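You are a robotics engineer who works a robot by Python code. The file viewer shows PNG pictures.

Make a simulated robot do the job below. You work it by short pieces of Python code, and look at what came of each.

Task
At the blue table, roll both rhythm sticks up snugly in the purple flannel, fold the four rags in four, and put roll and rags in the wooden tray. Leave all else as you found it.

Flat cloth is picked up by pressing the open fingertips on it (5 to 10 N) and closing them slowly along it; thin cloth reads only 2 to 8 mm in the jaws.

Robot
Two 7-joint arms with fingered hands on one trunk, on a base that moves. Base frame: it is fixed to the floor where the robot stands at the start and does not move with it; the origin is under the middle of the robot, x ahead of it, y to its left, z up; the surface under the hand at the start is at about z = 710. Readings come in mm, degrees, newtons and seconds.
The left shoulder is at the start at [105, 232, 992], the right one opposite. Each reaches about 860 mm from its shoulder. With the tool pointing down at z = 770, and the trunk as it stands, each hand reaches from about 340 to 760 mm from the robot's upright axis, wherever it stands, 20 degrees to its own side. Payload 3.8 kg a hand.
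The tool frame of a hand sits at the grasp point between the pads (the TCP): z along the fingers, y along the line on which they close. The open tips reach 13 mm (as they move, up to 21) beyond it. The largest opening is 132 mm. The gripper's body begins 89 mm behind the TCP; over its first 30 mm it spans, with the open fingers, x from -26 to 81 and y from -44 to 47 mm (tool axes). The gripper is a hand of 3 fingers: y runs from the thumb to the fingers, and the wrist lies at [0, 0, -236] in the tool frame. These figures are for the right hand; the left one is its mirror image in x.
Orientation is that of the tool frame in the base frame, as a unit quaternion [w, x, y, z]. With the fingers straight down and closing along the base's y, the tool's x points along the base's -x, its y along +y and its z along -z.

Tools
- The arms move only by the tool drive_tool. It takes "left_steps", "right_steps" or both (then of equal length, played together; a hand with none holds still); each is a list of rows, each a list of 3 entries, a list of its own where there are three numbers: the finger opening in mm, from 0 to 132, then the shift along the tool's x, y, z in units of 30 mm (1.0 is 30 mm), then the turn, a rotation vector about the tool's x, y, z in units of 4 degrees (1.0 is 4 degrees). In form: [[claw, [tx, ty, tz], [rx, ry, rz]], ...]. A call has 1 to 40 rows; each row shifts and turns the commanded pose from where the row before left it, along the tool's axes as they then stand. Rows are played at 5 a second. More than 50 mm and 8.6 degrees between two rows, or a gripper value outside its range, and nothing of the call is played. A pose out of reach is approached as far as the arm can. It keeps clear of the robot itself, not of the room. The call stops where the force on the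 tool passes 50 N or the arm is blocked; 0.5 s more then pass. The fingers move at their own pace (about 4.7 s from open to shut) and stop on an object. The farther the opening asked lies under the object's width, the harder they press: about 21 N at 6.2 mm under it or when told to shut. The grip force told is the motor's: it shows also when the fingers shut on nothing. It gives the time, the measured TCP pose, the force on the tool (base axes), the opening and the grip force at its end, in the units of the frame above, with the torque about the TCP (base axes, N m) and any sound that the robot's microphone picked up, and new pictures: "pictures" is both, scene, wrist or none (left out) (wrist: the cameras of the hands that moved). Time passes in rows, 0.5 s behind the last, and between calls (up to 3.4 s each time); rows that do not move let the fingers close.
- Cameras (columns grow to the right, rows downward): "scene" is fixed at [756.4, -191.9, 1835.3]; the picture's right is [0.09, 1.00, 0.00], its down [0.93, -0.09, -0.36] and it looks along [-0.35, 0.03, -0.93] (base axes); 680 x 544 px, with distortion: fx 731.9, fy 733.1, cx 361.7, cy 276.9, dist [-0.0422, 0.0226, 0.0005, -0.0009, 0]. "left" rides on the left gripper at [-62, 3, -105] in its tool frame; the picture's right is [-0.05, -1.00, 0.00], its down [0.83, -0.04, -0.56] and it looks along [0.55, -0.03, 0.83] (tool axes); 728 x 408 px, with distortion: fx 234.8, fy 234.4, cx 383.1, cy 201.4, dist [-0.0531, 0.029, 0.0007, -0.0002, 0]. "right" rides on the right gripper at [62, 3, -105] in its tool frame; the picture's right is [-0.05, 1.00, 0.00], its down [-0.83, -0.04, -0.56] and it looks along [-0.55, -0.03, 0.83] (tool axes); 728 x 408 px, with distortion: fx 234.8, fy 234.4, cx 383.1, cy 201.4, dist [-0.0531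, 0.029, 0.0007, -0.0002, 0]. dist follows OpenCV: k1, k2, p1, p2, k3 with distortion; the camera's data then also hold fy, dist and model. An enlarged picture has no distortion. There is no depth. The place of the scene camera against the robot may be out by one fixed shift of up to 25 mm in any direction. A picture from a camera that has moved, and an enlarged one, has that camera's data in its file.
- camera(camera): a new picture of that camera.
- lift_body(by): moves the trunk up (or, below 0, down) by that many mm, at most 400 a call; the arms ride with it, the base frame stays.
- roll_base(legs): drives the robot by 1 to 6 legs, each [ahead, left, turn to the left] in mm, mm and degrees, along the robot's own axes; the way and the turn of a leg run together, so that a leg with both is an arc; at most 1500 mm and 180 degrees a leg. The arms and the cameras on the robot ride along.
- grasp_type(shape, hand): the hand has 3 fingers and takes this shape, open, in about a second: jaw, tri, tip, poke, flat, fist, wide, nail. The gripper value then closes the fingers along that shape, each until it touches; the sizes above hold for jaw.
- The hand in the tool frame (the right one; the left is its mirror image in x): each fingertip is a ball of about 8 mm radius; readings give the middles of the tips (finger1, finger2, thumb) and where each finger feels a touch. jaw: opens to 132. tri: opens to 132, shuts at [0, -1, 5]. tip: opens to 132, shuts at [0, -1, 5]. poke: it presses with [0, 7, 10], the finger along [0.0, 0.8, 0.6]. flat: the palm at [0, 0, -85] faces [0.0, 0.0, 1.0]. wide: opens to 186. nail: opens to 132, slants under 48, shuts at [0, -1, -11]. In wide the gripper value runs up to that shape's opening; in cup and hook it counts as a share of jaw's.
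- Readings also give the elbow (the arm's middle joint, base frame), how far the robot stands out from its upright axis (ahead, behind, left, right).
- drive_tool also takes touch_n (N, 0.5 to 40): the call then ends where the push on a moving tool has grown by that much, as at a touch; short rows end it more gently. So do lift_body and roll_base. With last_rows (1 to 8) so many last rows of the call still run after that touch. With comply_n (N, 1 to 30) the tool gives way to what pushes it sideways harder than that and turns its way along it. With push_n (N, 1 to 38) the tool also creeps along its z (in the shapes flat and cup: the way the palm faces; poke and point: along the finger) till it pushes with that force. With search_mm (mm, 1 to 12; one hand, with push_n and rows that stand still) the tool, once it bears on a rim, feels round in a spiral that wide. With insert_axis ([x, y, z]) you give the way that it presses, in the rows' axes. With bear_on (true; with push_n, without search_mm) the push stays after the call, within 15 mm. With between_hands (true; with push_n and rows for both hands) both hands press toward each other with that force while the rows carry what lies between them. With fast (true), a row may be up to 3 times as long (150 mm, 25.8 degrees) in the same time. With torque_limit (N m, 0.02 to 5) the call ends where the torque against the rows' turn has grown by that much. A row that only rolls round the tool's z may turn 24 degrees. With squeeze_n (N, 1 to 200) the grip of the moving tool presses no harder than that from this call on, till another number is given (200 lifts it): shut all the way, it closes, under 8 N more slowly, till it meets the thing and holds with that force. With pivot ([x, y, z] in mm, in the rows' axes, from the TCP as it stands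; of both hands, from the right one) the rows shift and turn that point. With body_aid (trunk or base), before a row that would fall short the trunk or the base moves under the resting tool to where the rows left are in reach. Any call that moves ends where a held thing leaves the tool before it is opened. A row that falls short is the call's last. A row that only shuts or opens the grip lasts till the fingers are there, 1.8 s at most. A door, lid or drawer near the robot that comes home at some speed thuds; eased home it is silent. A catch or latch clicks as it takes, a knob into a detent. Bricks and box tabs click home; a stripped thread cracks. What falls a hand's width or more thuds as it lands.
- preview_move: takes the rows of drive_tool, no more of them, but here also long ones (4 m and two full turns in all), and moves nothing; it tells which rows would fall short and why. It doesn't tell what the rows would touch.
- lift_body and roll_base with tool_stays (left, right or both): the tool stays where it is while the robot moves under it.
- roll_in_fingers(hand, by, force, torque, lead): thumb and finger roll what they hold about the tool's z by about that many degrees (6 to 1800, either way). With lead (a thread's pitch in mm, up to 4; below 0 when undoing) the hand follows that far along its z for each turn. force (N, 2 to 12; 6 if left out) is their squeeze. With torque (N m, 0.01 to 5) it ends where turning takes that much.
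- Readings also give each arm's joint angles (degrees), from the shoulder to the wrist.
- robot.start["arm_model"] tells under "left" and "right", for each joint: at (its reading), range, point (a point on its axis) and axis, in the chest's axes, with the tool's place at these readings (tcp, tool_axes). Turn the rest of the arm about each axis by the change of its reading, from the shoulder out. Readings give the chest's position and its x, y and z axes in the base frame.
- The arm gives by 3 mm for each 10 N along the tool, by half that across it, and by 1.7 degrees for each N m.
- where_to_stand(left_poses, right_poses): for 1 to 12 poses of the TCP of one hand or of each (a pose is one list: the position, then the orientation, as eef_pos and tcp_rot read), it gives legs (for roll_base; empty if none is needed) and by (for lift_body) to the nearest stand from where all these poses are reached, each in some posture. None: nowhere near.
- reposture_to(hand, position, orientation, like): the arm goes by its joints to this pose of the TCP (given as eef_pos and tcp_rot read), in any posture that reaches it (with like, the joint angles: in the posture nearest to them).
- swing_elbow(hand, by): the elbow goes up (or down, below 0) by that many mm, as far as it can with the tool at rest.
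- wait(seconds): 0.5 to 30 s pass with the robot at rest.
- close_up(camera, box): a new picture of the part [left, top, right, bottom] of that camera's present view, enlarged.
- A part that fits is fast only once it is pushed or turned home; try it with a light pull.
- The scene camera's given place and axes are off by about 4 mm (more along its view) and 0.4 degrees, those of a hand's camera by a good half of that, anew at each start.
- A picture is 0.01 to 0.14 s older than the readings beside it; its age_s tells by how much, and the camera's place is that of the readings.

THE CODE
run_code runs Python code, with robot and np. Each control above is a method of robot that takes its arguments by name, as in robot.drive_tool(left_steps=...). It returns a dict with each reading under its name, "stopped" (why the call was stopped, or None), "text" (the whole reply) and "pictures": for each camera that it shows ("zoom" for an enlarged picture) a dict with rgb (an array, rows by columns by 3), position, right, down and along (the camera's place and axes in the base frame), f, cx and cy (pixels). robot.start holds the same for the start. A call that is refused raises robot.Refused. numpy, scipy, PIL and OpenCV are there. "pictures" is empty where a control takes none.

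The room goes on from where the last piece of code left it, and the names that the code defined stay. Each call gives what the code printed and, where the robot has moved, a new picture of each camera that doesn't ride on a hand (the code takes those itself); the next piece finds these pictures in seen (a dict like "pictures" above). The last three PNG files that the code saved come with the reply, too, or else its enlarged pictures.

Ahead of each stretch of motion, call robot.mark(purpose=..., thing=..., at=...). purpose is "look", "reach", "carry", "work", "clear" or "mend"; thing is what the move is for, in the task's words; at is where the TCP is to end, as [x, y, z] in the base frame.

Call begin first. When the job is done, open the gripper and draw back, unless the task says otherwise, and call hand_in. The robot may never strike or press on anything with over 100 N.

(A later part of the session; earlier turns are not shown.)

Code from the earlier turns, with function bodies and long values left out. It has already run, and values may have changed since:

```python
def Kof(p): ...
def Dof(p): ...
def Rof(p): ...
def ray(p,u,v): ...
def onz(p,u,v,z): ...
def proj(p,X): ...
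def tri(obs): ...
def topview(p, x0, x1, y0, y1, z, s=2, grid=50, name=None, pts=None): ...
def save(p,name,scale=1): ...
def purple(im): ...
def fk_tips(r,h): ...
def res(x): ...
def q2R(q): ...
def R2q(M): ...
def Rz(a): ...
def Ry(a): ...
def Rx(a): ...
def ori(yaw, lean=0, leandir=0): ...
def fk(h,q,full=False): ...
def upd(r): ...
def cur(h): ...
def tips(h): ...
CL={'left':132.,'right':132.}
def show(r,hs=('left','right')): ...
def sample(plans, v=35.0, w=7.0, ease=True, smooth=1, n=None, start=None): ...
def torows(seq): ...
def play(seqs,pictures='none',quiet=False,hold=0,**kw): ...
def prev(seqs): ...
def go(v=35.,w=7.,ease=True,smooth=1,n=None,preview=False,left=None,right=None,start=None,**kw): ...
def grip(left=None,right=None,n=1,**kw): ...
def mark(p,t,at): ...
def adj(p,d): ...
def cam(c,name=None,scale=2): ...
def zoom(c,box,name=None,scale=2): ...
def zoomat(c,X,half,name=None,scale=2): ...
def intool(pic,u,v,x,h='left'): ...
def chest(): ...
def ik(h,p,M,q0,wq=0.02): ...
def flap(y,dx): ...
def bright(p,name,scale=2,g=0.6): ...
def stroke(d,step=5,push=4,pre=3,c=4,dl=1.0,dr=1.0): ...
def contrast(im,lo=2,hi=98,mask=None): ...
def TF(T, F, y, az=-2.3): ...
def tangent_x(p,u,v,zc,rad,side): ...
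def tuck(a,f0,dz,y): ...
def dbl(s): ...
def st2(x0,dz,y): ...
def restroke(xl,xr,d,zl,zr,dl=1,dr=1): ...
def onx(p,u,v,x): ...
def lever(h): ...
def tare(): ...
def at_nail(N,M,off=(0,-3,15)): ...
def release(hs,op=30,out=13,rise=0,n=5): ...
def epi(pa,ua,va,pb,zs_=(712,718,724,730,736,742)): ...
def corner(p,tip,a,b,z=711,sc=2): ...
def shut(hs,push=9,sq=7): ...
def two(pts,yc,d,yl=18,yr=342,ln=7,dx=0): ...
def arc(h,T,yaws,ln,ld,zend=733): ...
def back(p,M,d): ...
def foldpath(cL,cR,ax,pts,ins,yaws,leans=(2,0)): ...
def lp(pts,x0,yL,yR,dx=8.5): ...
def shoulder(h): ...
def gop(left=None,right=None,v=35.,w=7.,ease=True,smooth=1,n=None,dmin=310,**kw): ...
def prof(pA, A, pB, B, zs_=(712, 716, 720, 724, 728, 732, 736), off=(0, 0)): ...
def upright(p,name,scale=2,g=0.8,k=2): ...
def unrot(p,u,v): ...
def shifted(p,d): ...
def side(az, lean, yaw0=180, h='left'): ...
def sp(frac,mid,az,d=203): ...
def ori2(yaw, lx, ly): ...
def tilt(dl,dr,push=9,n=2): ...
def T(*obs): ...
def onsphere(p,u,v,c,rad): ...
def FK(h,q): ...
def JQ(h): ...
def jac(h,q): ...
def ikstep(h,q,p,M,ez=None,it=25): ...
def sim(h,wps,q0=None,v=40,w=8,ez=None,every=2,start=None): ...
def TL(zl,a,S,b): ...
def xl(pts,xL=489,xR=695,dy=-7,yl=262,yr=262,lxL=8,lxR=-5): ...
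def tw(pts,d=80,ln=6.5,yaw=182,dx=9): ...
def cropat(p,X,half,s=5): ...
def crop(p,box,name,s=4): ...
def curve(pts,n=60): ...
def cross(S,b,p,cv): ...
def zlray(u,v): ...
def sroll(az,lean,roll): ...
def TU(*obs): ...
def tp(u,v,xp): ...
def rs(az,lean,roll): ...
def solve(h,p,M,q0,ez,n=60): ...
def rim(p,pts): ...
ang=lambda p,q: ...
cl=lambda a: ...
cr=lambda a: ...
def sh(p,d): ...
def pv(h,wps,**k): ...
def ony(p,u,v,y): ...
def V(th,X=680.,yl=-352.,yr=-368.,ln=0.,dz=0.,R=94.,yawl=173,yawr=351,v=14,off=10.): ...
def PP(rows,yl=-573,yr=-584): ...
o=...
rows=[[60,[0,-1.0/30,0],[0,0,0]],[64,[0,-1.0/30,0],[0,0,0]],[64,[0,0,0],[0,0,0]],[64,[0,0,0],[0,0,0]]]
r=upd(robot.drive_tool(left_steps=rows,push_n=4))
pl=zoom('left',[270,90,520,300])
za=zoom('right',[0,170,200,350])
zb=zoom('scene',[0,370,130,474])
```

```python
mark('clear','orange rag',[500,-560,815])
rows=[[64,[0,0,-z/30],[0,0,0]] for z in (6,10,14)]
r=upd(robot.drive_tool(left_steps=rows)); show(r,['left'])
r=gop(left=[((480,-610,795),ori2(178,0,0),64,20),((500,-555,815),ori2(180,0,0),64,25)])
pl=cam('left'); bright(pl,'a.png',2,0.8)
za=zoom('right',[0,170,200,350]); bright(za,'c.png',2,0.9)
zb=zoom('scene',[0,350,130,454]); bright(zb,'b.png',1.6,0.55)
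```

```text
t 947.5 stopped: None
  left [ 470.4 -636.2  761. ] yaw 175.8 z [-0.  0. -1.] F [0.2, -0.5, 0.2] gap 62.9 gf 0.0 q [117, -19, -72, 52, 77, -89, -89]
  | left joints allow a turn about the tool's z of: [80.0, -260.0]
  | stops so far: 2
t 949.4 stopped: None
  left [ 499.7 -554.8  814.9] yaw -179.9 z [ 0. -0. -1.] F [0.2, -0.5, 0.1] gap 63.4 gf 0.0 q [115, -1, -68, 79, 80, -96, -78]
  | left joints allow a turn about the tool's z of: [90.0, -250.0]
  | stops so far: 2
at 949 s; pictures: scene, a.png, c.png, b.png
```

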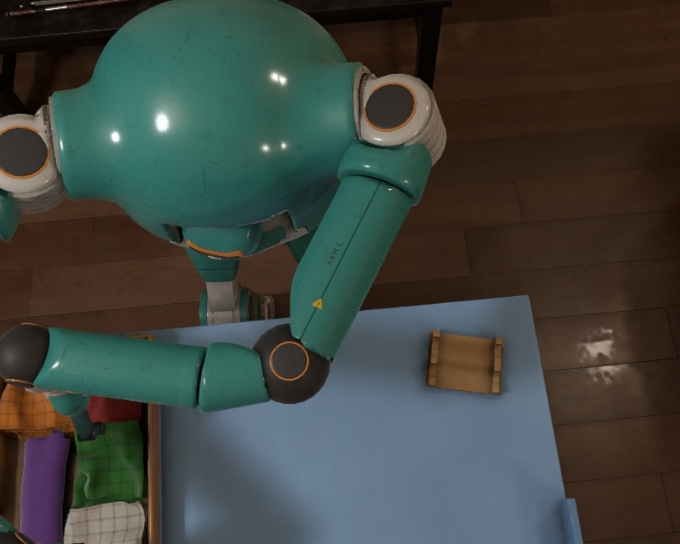

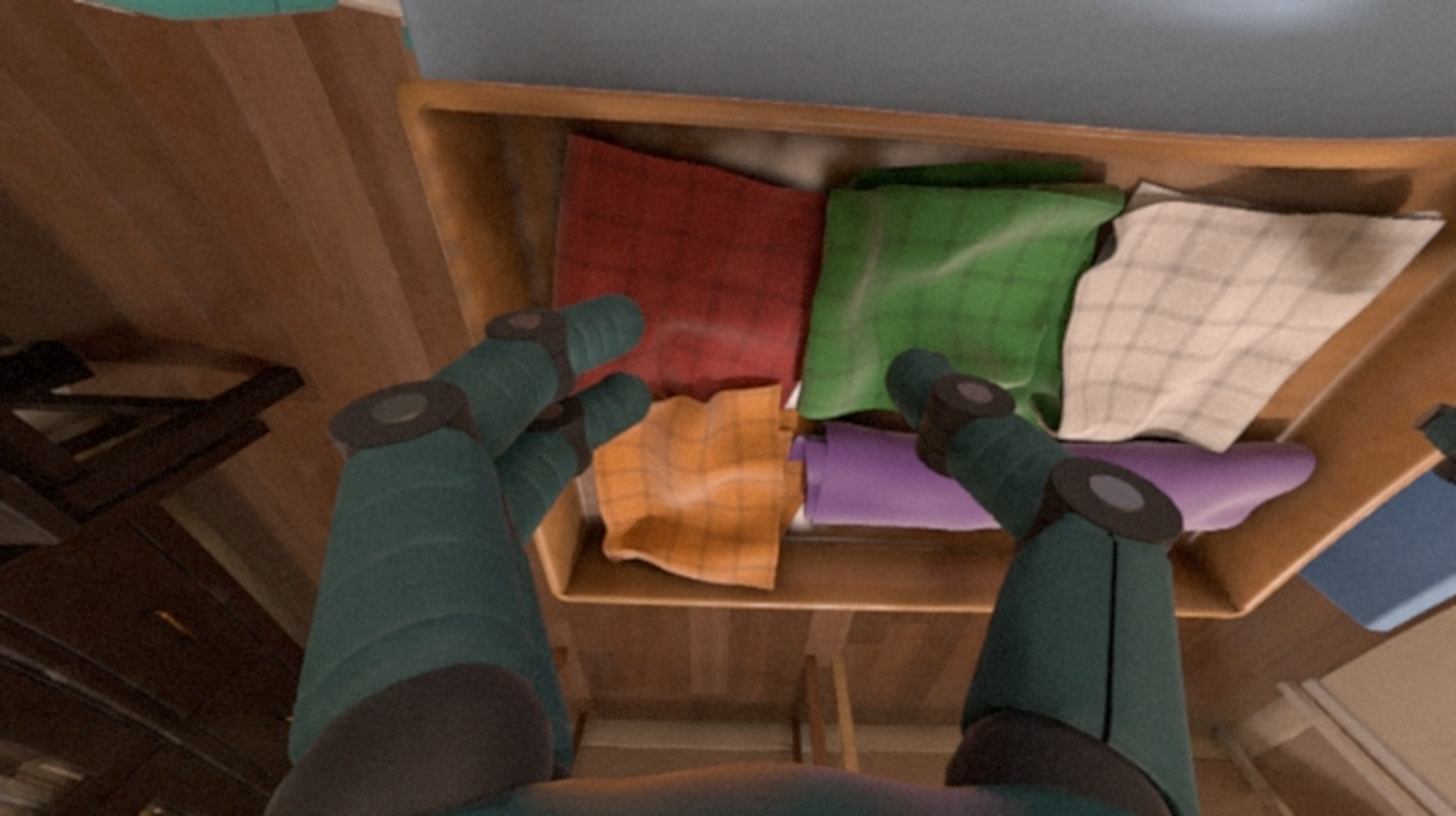

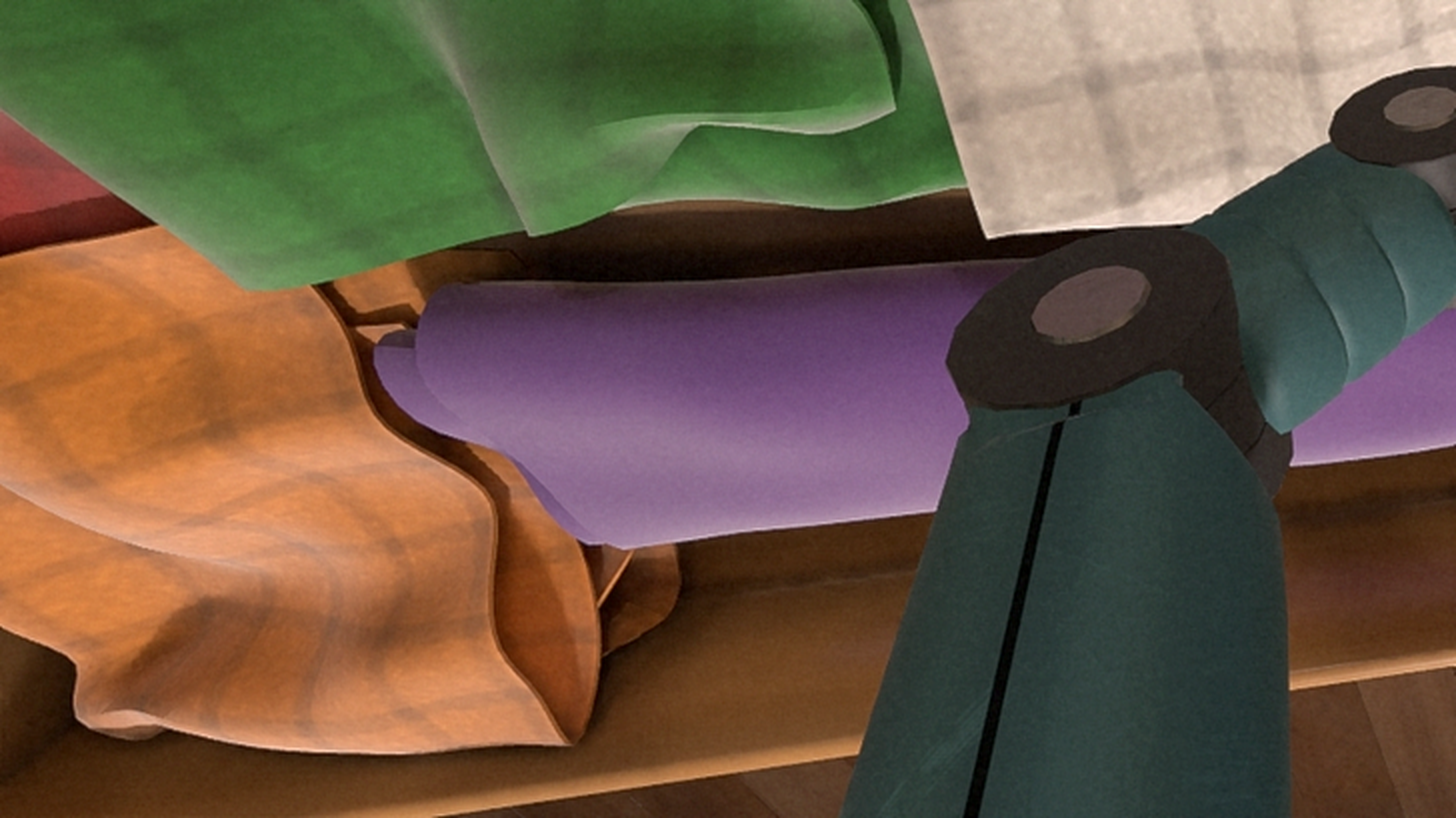

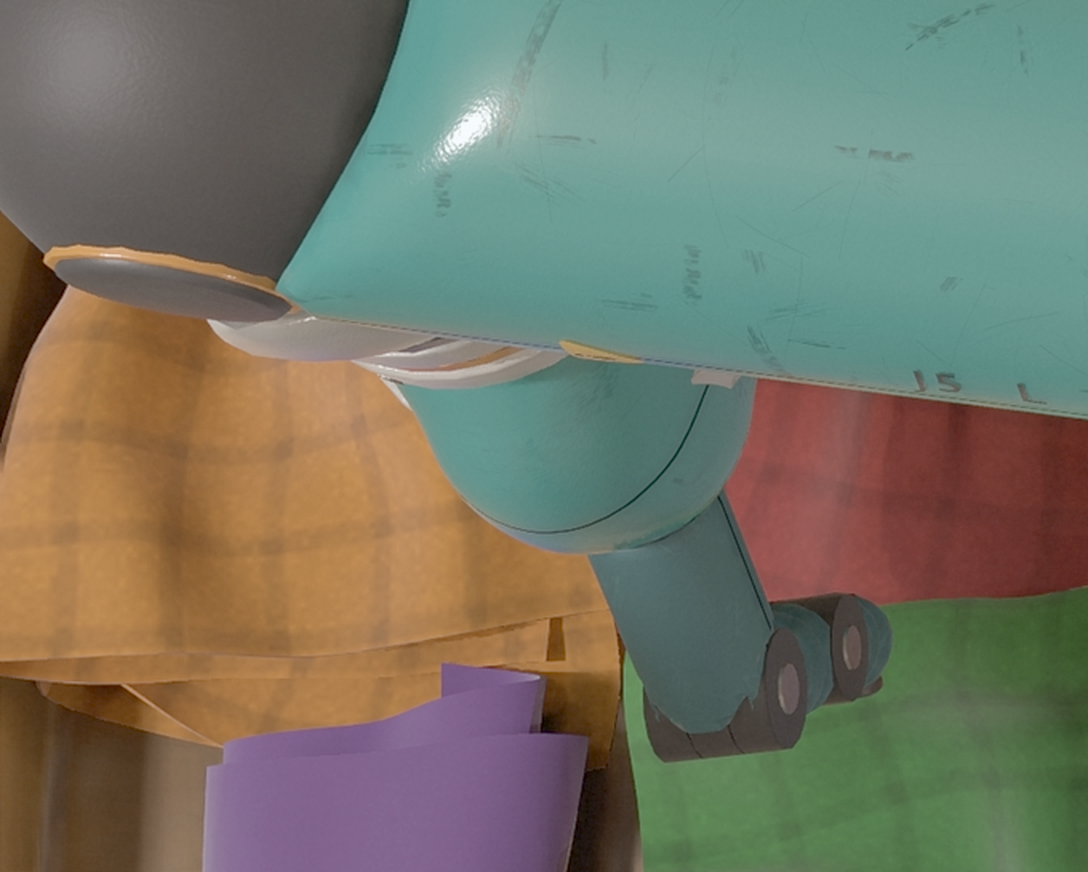

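```python
zc=zoom('left',[270,170,440,320]); bright(zc,'a.png',2,0.7)
zcs=sh(zc,(8,-8,0))
pls=sh(pl,(8,-8,0))
print('far -y corner',T((za,572,743),(pls,773,589)))
print('near -y corner',T((za,120,738),(pls,615,561)))
print('ridge far edge',T((za,492,500),(pls,779,497)))
for zz in (725,732): print(zz,'top corner',onz(pl,779/2,385/2,zz).round())
zbs=sh(zb,(0,-6,0))
print('3rd',onz(zbs,607/1.6,768/1.6,720).round(),'2nd',onz(zbs,548/1.6,660/1.6,728).round())
```

```text
far -y corner (array([ 521.9, -736.4,  756.1]), [1.4, 1.4])
near -y corner (array([ 430.3, -728.9,  744.8]), [2.8, 2.8])
ridge far edge (array([ 522.3, -684.8,  733.6]), [1.7, 1.7])
725 top corner [ 510. -612.  725.]
732 top corner [ 510. -608.  732.]
3rd [ 543. -625.  720.] 2nd [ 524. -633.  728.]
at 949 s; pictures: a.png
```

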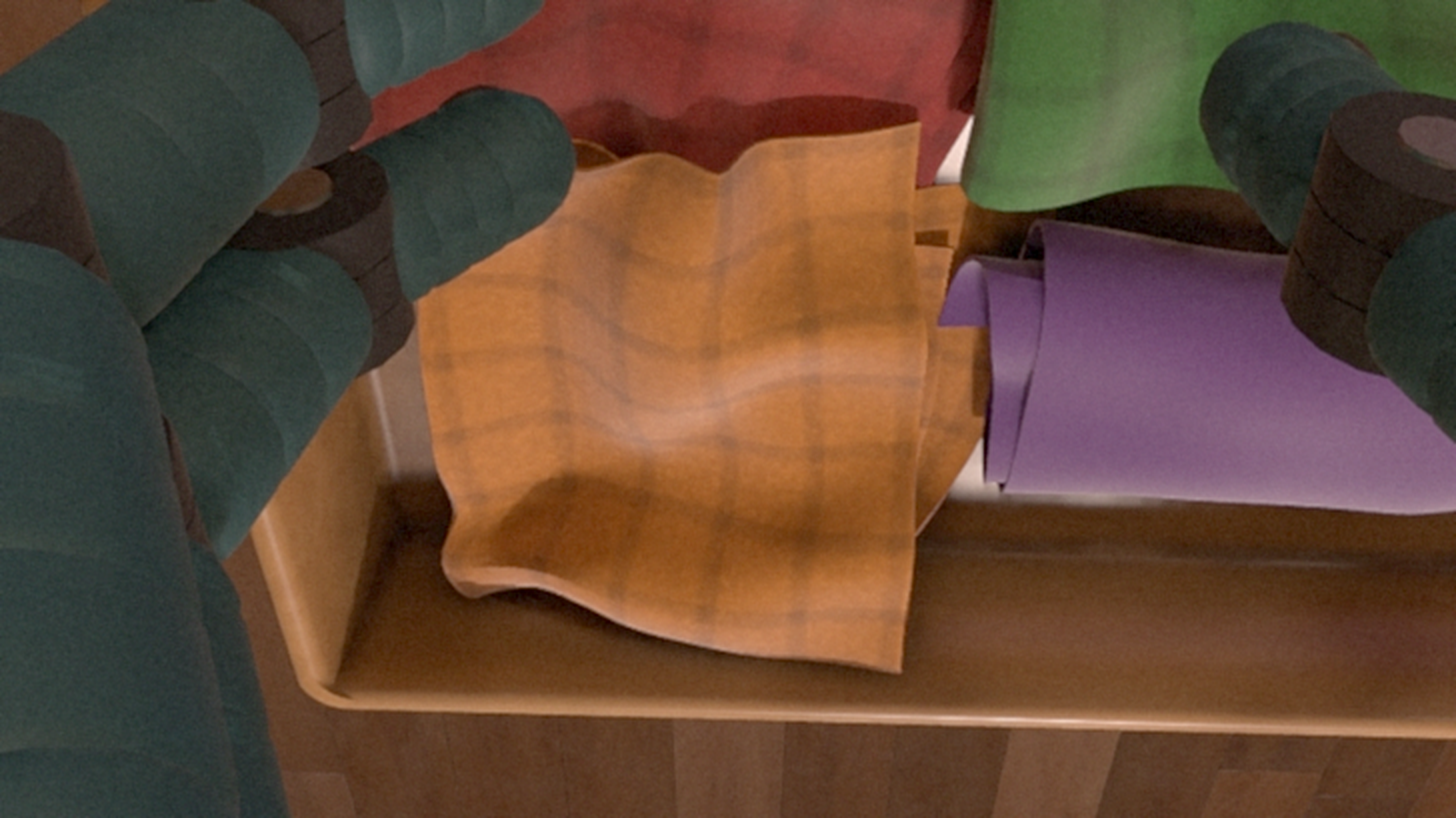

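```python
mark('clear','orange rag',[560,-270,830])
r=gop(left=[((530,-430,830),ori2(180,0,0),85,40),((560,-270,830),ori2(180,0,0),100,40)])
mark('reach','orange rag',[764,-580,800])
r=upd(robot.lift_body(by=118,tool_stays='both')); show(r,['left','right'])
wr=[((640,-640,815),ori2(360,3,0),45,35),((510,-700,800),ori2(360,0,0),56,30),((482,-708,775),ori2(360,0,0),56,16)]
sim('right',wr+[((482,-708,733),ori2(360,0,0),56,16)],every=3)
zb=zoom('scene',[0,340,130,444]); bright(zb,'b.png',1.6,0.55)
```

```text
t 951.7 stopped: None
  left [ 559.8 -270.1  830.2] yaw -180.0 z [ 0. -0. -1.] F [0.5, -0.3, 0.0] gap 98.2 gf 0.0 q [101, 49, -62, 123, 87, -98, -85]
  | left joints allow a turn about the tool's z of: [80.0, -260.0]
  | stops so far: 2
t 954.1 stopped: None
  left [ 559.3 -269.9  828.4] yaw -179.9 z [-0. -0. -1.] F [0.3, -0.5, 0.0] gap 98.2 gf 0.1 q [77, 39, -78, 105, 75, -81, -98]
  right [ 762.8 -580.5  797.5] yaw 0.1 z [ 0.14 -0.   -0.99] F [-0.1, -0.7, 0.9] gap 15.2 gf 0.2 q [80, 46, -86, 63, -93, 62, -144]
  | stops so far: 2
0 [  80   46  -86   63  -93   62 -144] elbow [ 482. -709. 1139.] margin 27 j 7
3 [  78   61  -87   85  -94   63 -137] elbow [ 443. -776. 1164.] margin 35 j 7
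6 [  75   74  -89  103  -96   61 -133] elbow [ 389. -828. 1187.] margin 39 j 7
9 [  70   85  -92  115 -100   57 -131] elbow [ 337. -860. 1203.] margin 28 j 4
12 [  65   87  -94  118 -107   52 -129] elbow [ 320. -869. 1198.] margin 25 j 4
15 [  62   83  -96  114 -111   48 -127] elbow [ 330. -864. 1175.] margin 29 j 4
at 954 s; pictures: scene, b.png
```

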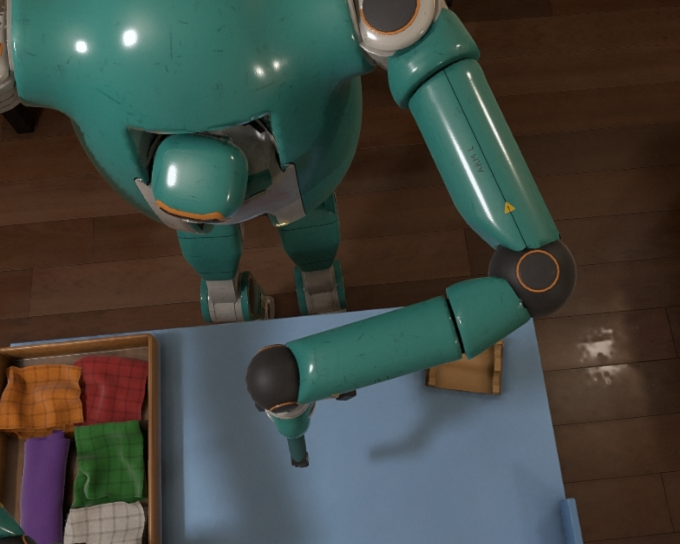

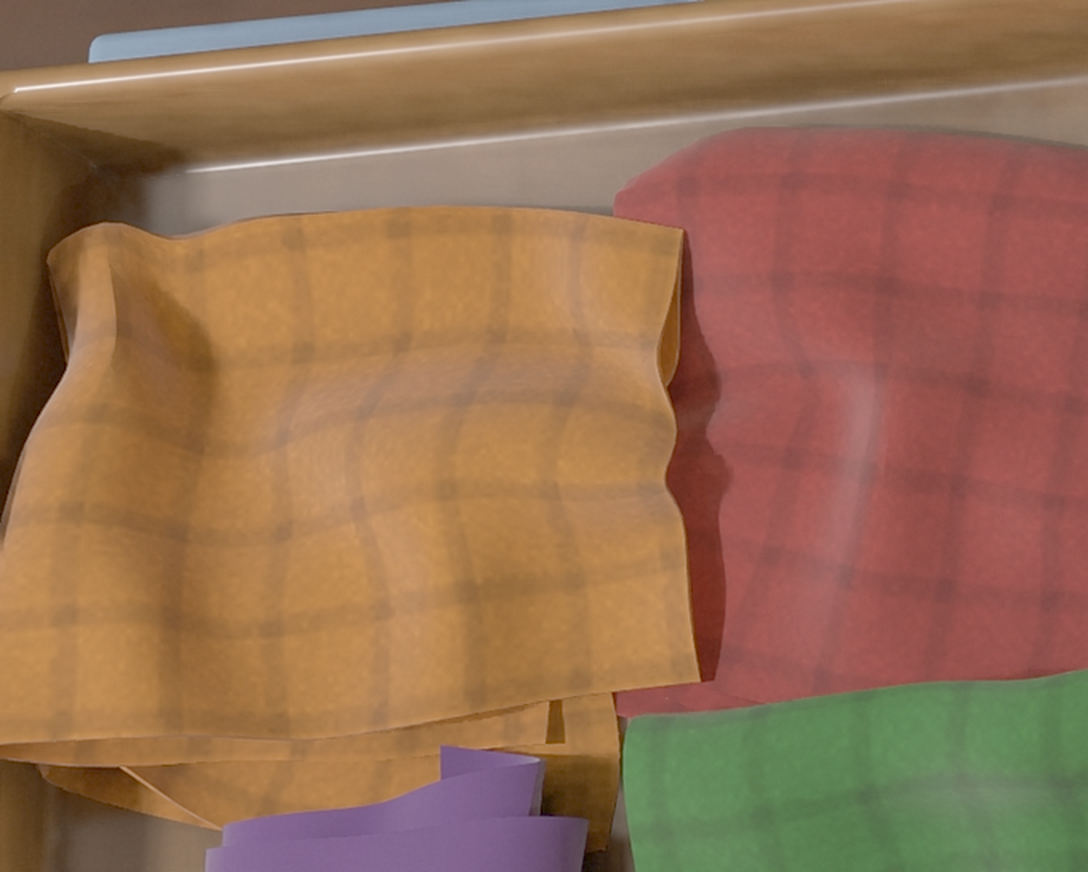

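```python
mark('reach','orange rag',[482,-706,778])
wr=[((640,-640,815),ori2(360,3,0),45,35),((510,-698,802),ori2(360,0,0),56,30),((482,-706,778),ori2(360,0,0),56,16)]
r=gop(right=wr)
print(tips('right').round())
pr=cam('right'); bright(pr,'a.png',2,0.9)
topview(pr,390,580,-770,-590,735,5,20,'b.png')
zl=zoom('left',[270,280,420,380]); bright(zl,'c.png',2,0.7)
```

```text
t 957.1 stopped: None
  right [ 482.1 -704.5  780.4] yaw 0.1 z [ 0. -0. -1.] F [0.1, -0.4, 0.6] gap 55.4 gf 0.1 q [65, 88, -93, 120, -106, 53, -128]
  | right joints allow a turn about the tool's z of: [300.0, -40.0]
  | stops so far: 2
  err right [0.1 1.5 2.4] 0.2
[[ 519. -692.  775.]
 [ 518. -717.  775.]
 [ 445. -705.  776.]]
at 957 s; pictures: scene, a.png, b.png, c.png
```

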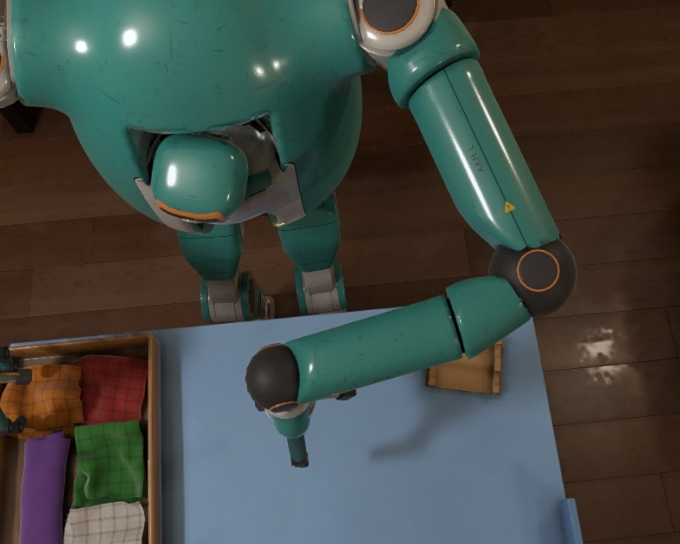

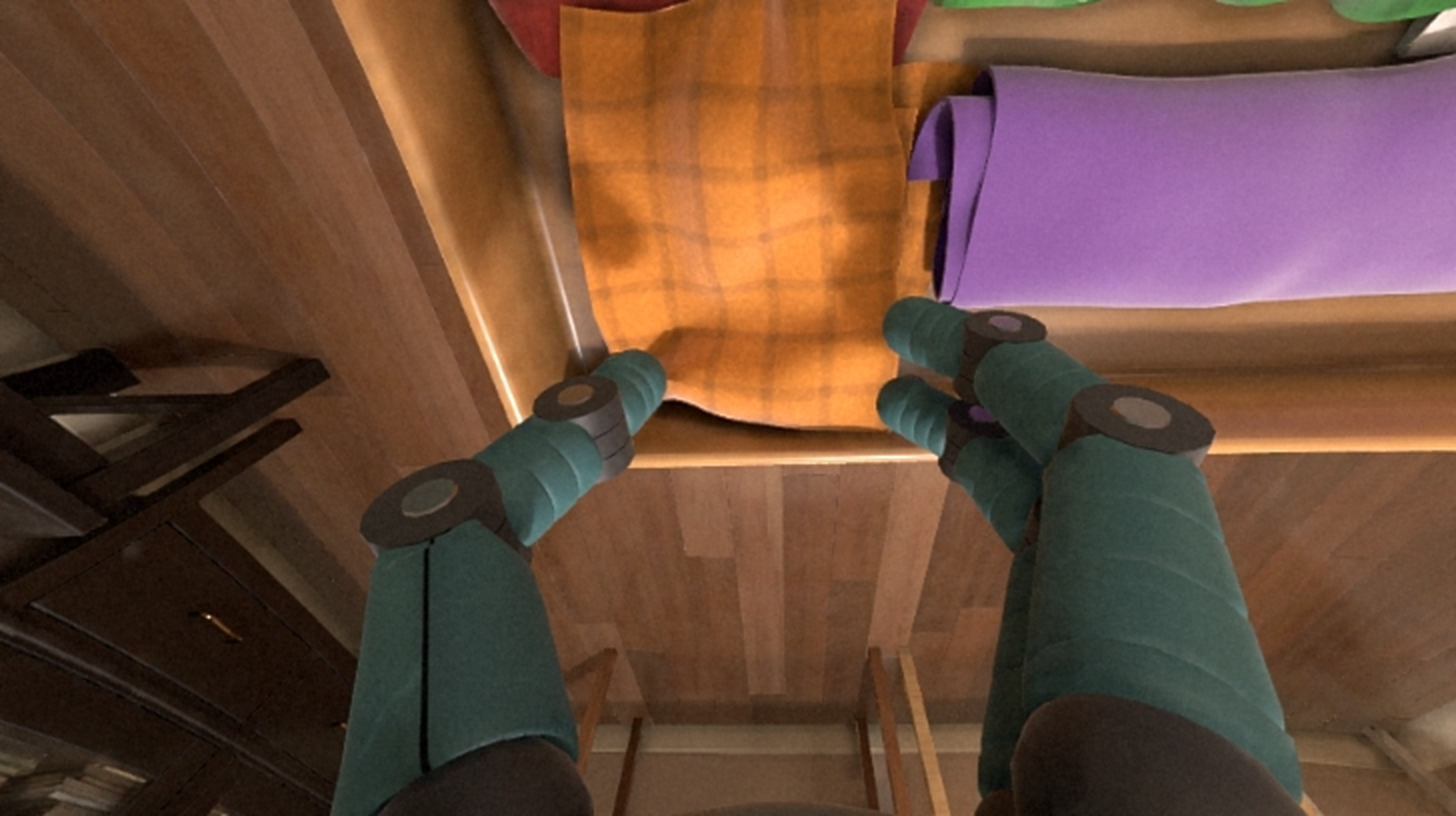

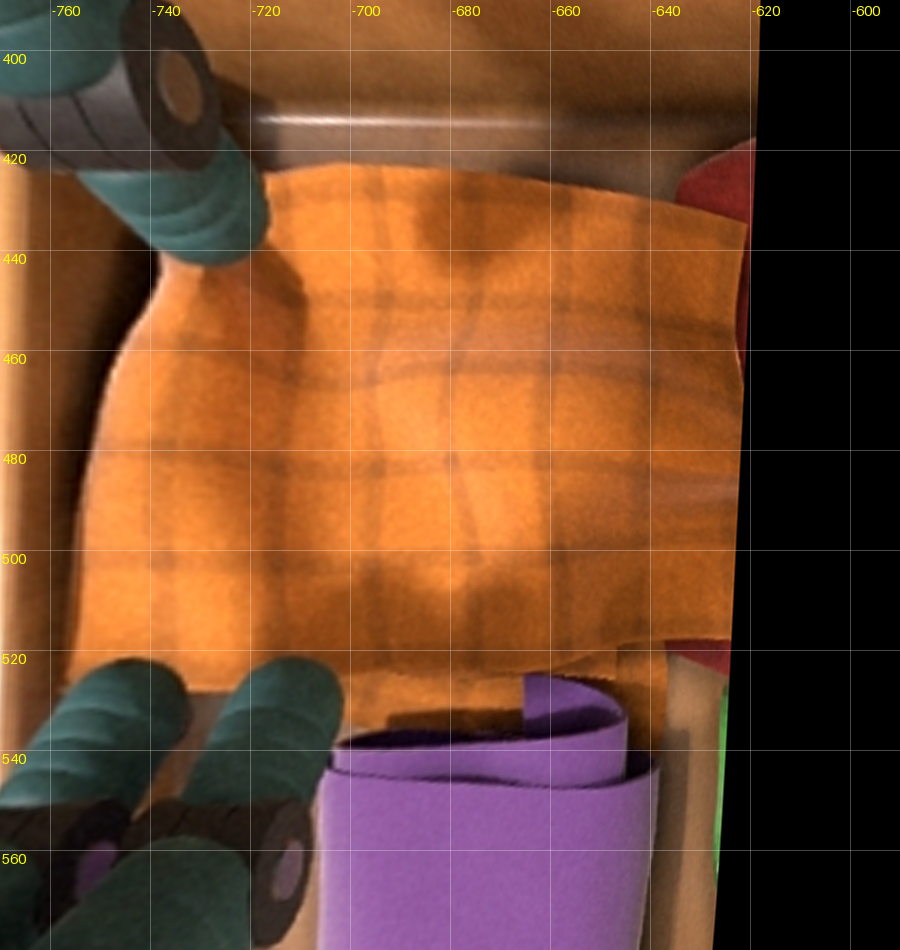

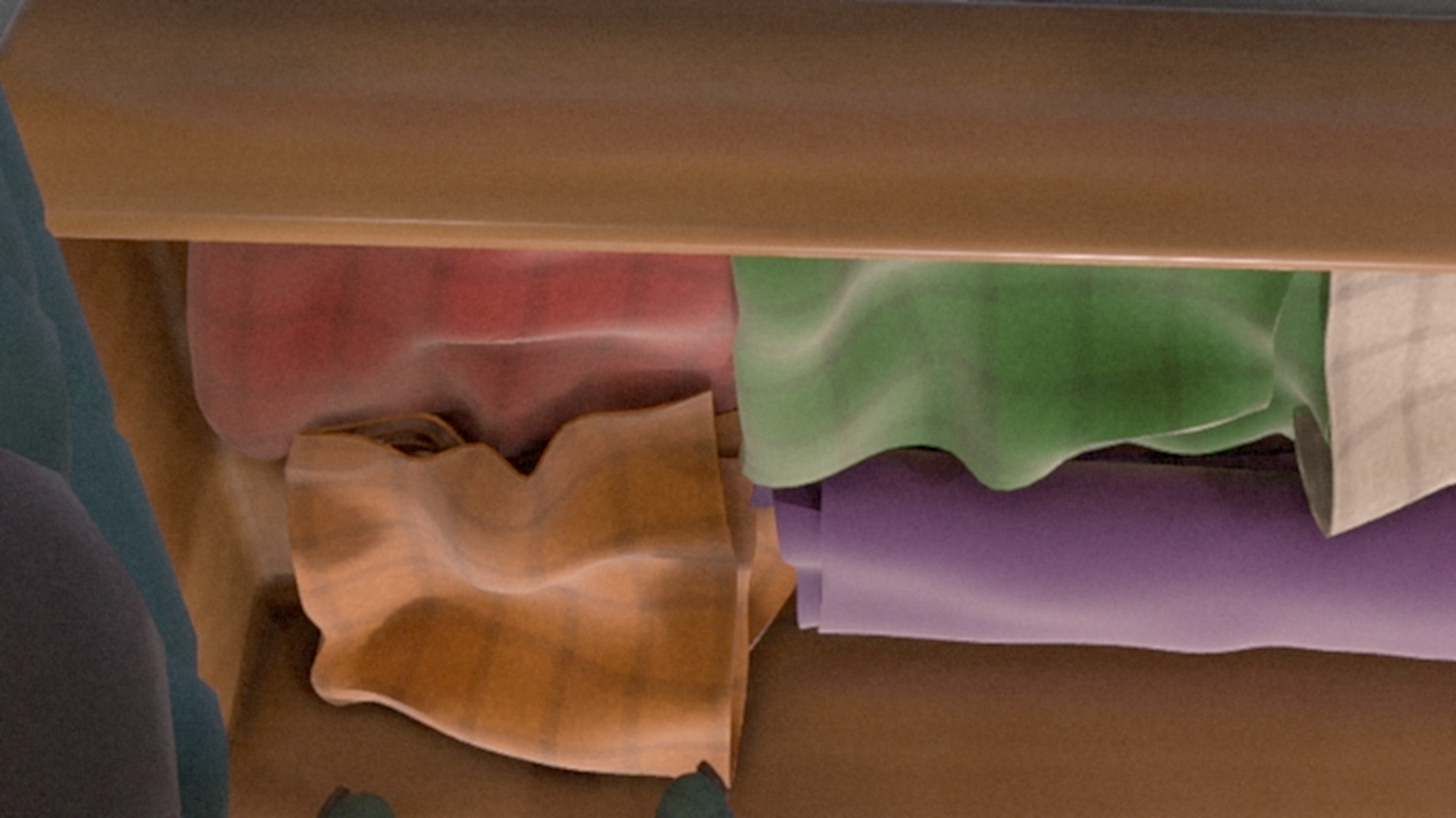

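```python
tare()
mark('work','orange rag',[478,-690,733])
r=gop(right=[((478,-704,738),ori2(360,0,0),46,14)])
rows=[[46,[0,0,0],[0,0,0]]]*5
r=upd(robot.drive_tool(right_steps=rows,push_n=4)); show(r,['right']); print(lever('right'))
zl=zoom('left',[270,280,420,380]); bright(zl,'c.png',2,0.7)
rows=[[46,[2.8/30,0,0],[0,0,0]]]*5
r=upd(robot.drive_tool(right_steps=rows,push_n=4)); show(r,['right']); print(lever('right'))
pr=cam('right'); bright(pr,'a.png',2,0.9)
zb=zoom('scene',[0,340,170,476]); bright(zb,'b.png',1.6,0.55)
```

```text
t 958.4 stopped: None
  right [ 477.9 -703.9  738.2] yaw -0.4 z [-0. -0. -1.] F [0.5, -0.3, 0.8] gap 46.4 gf 0.0 q [61, 84, -94, 116, -111, 50, -126]
  | right joints allow a turn about the tool's z of: [300.0, -50.0]
  | stops so far: 2
t 959.9 stopped: None
  right [ 477.5 -704.   735.5] yaw -0.4 z [ 0. -0. -1.] F [0.0, -0.4, 1.7] gap 46.0 gf 0.1 q [60, 83, -94, 116, -112, 50, -125]
  | left_mean force: [0.27, -0.34, 0.37]
  | right_mean force: [0.13, -0.41, 1.34]
  | right joints allow a turn about the tool's z of: [300.0, -50.0]
  | stops so far: 2
Fz 1.7 lever y 12 x -12
t 961.4 stopped: None
  right [ 478.5 -689.7  733.2] yaw -0.4 z [ 0. -0. -1.] F [0.1, -1.4, 3.3] gap 46.6 gf 0.1 q [60, 82, -94, 116, -114, 51, -122]
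  | right joints allow a turn about the tool's z of: [300.0, -50.0]
  | stops so far: 2
Fz 3.3 lever y 24 x -21
at 962 s; pictures: scene, c.png, a.png, b.png
```

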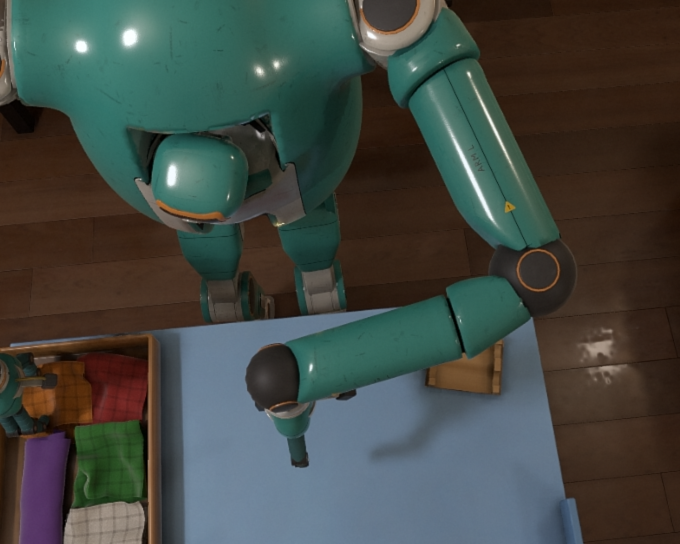

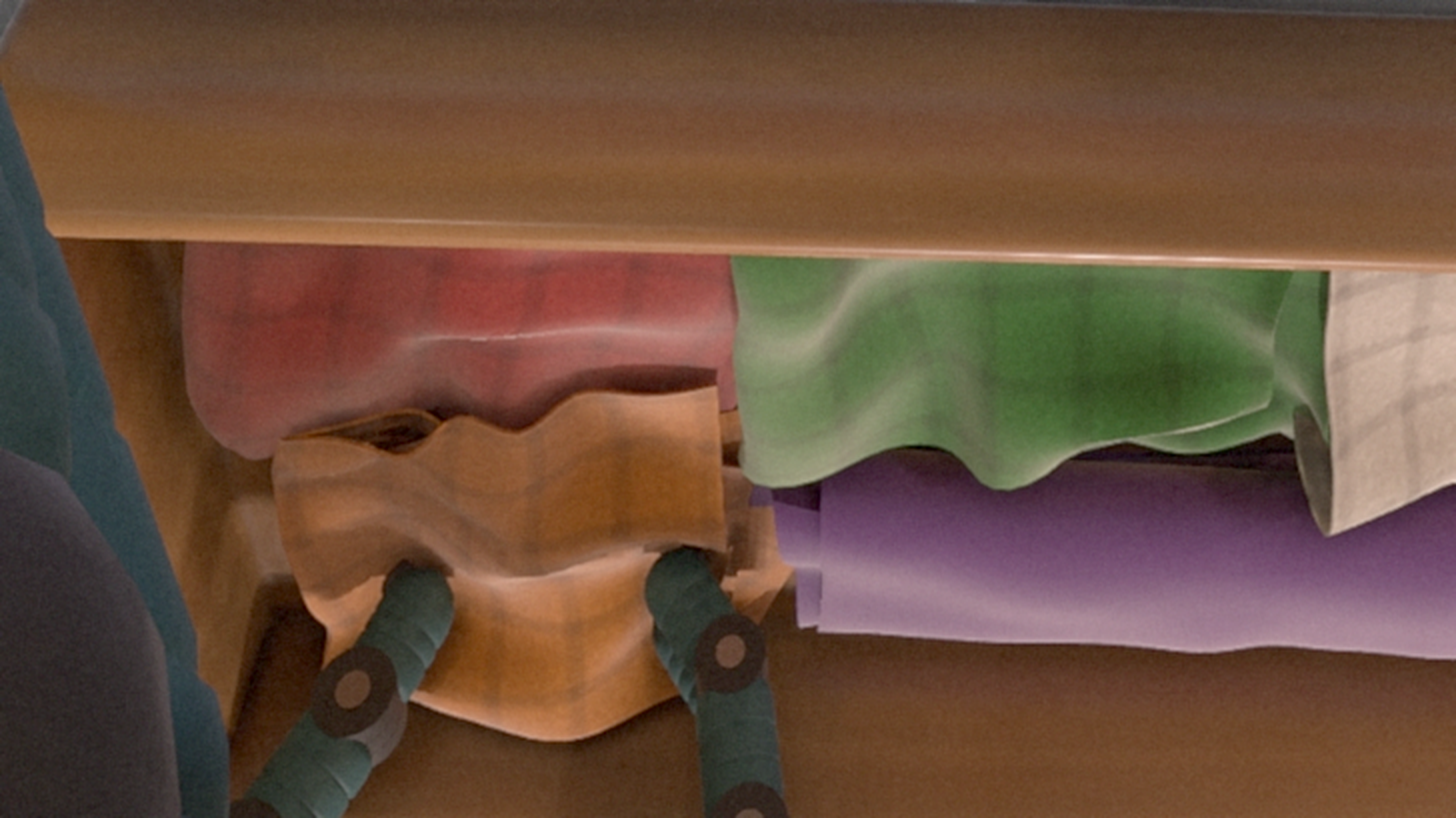

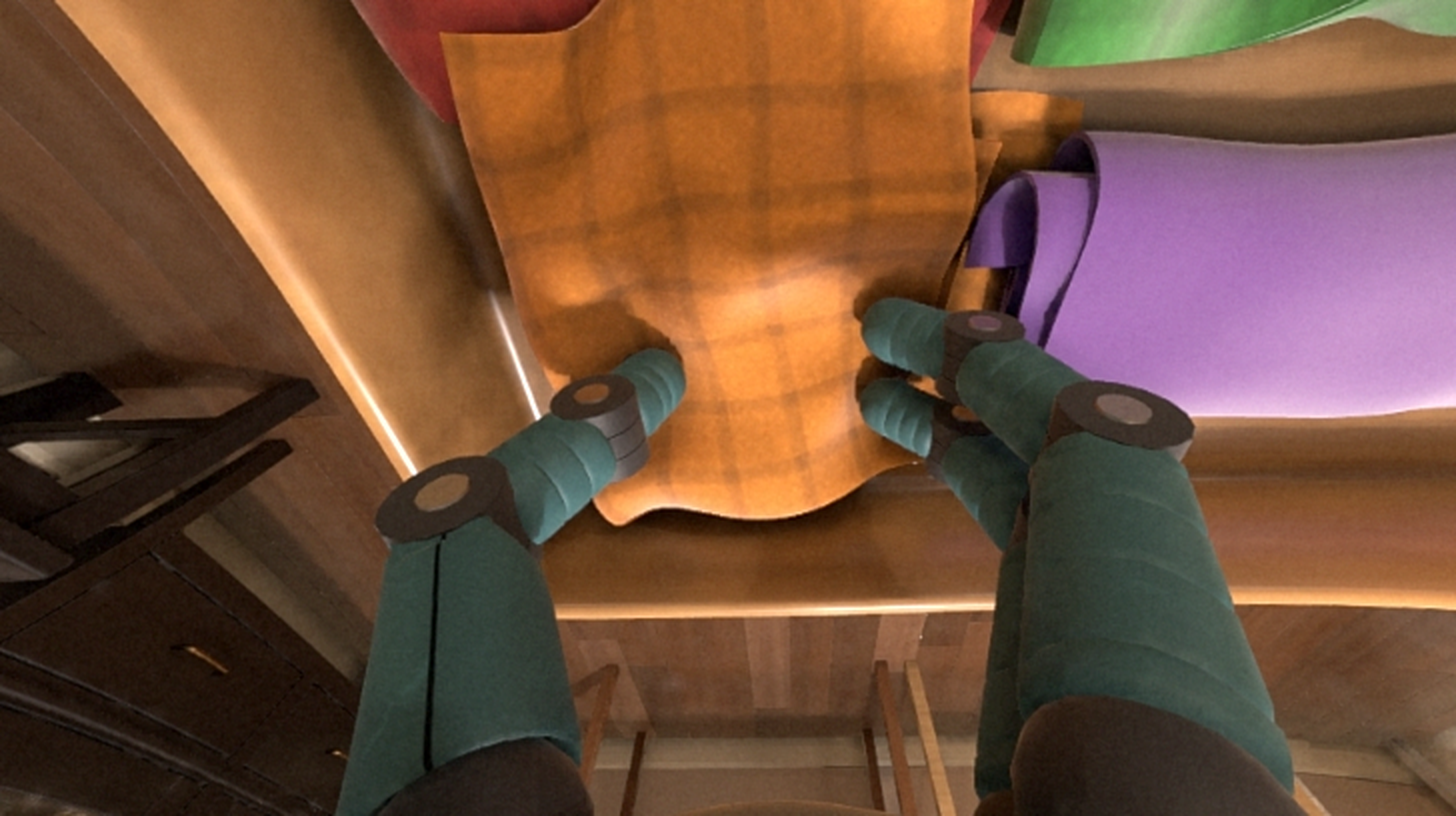

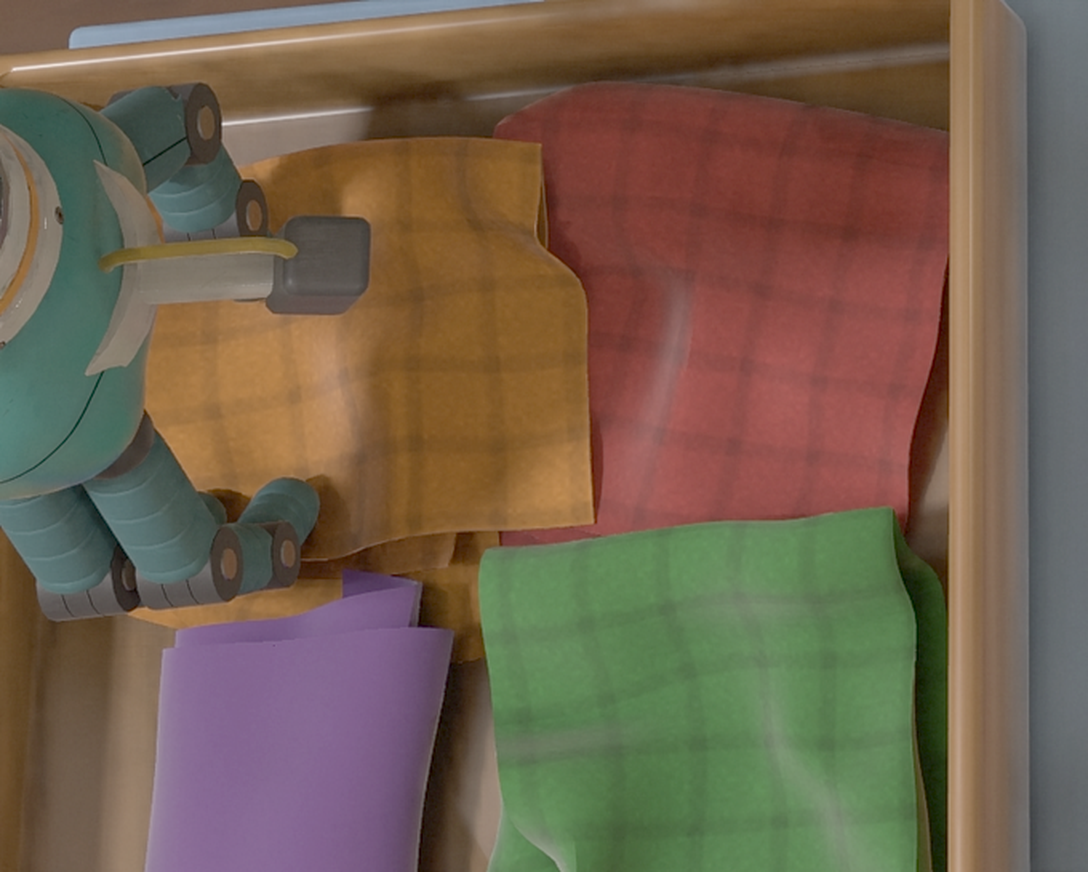

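```python
rows=[[46,[0,0,0],[0,0,0]]]*2+[[46,[0,0,0],[0,0,-2.2/4]]]*5
r=upd(robot.drive_tool(right_steps=rows,push_n=6,pivot=[0,-31,0])); show(r,['right']); print(lever('right'),tips('right').round())
pr=cam('right'); bright(pr,'a.png',2,0.9)
zb=zoom('scene',[0,340,170,476]); bright(zb,'b.png',1.6,0.55)
zl=zoom('left',[270,280,420,380]); bright(zl,'c.png',2,0.7)
```

```text
t 963.5 stopped: None
  right [ 478.5 -685.   732.9] yaw 10.4 z [ 0.01 -0.   -1.  ] F [0.2, -2.2, 5.2] gap 46.0 gf 0.1 q [61, 81, -95, 117, -114, 50, -132]
  | right joints allow a turn about the tool's z of: [360.0, -40.0]
  | stops so far: 2
Fz 5.2 lever y 17 x -1 [[ 507. -668.  727.]
 [ 510. -691.  728.]
 [ 448. -691.  729.]]
at 963 s; pictures: scene, a.png, b.png, c.png
```

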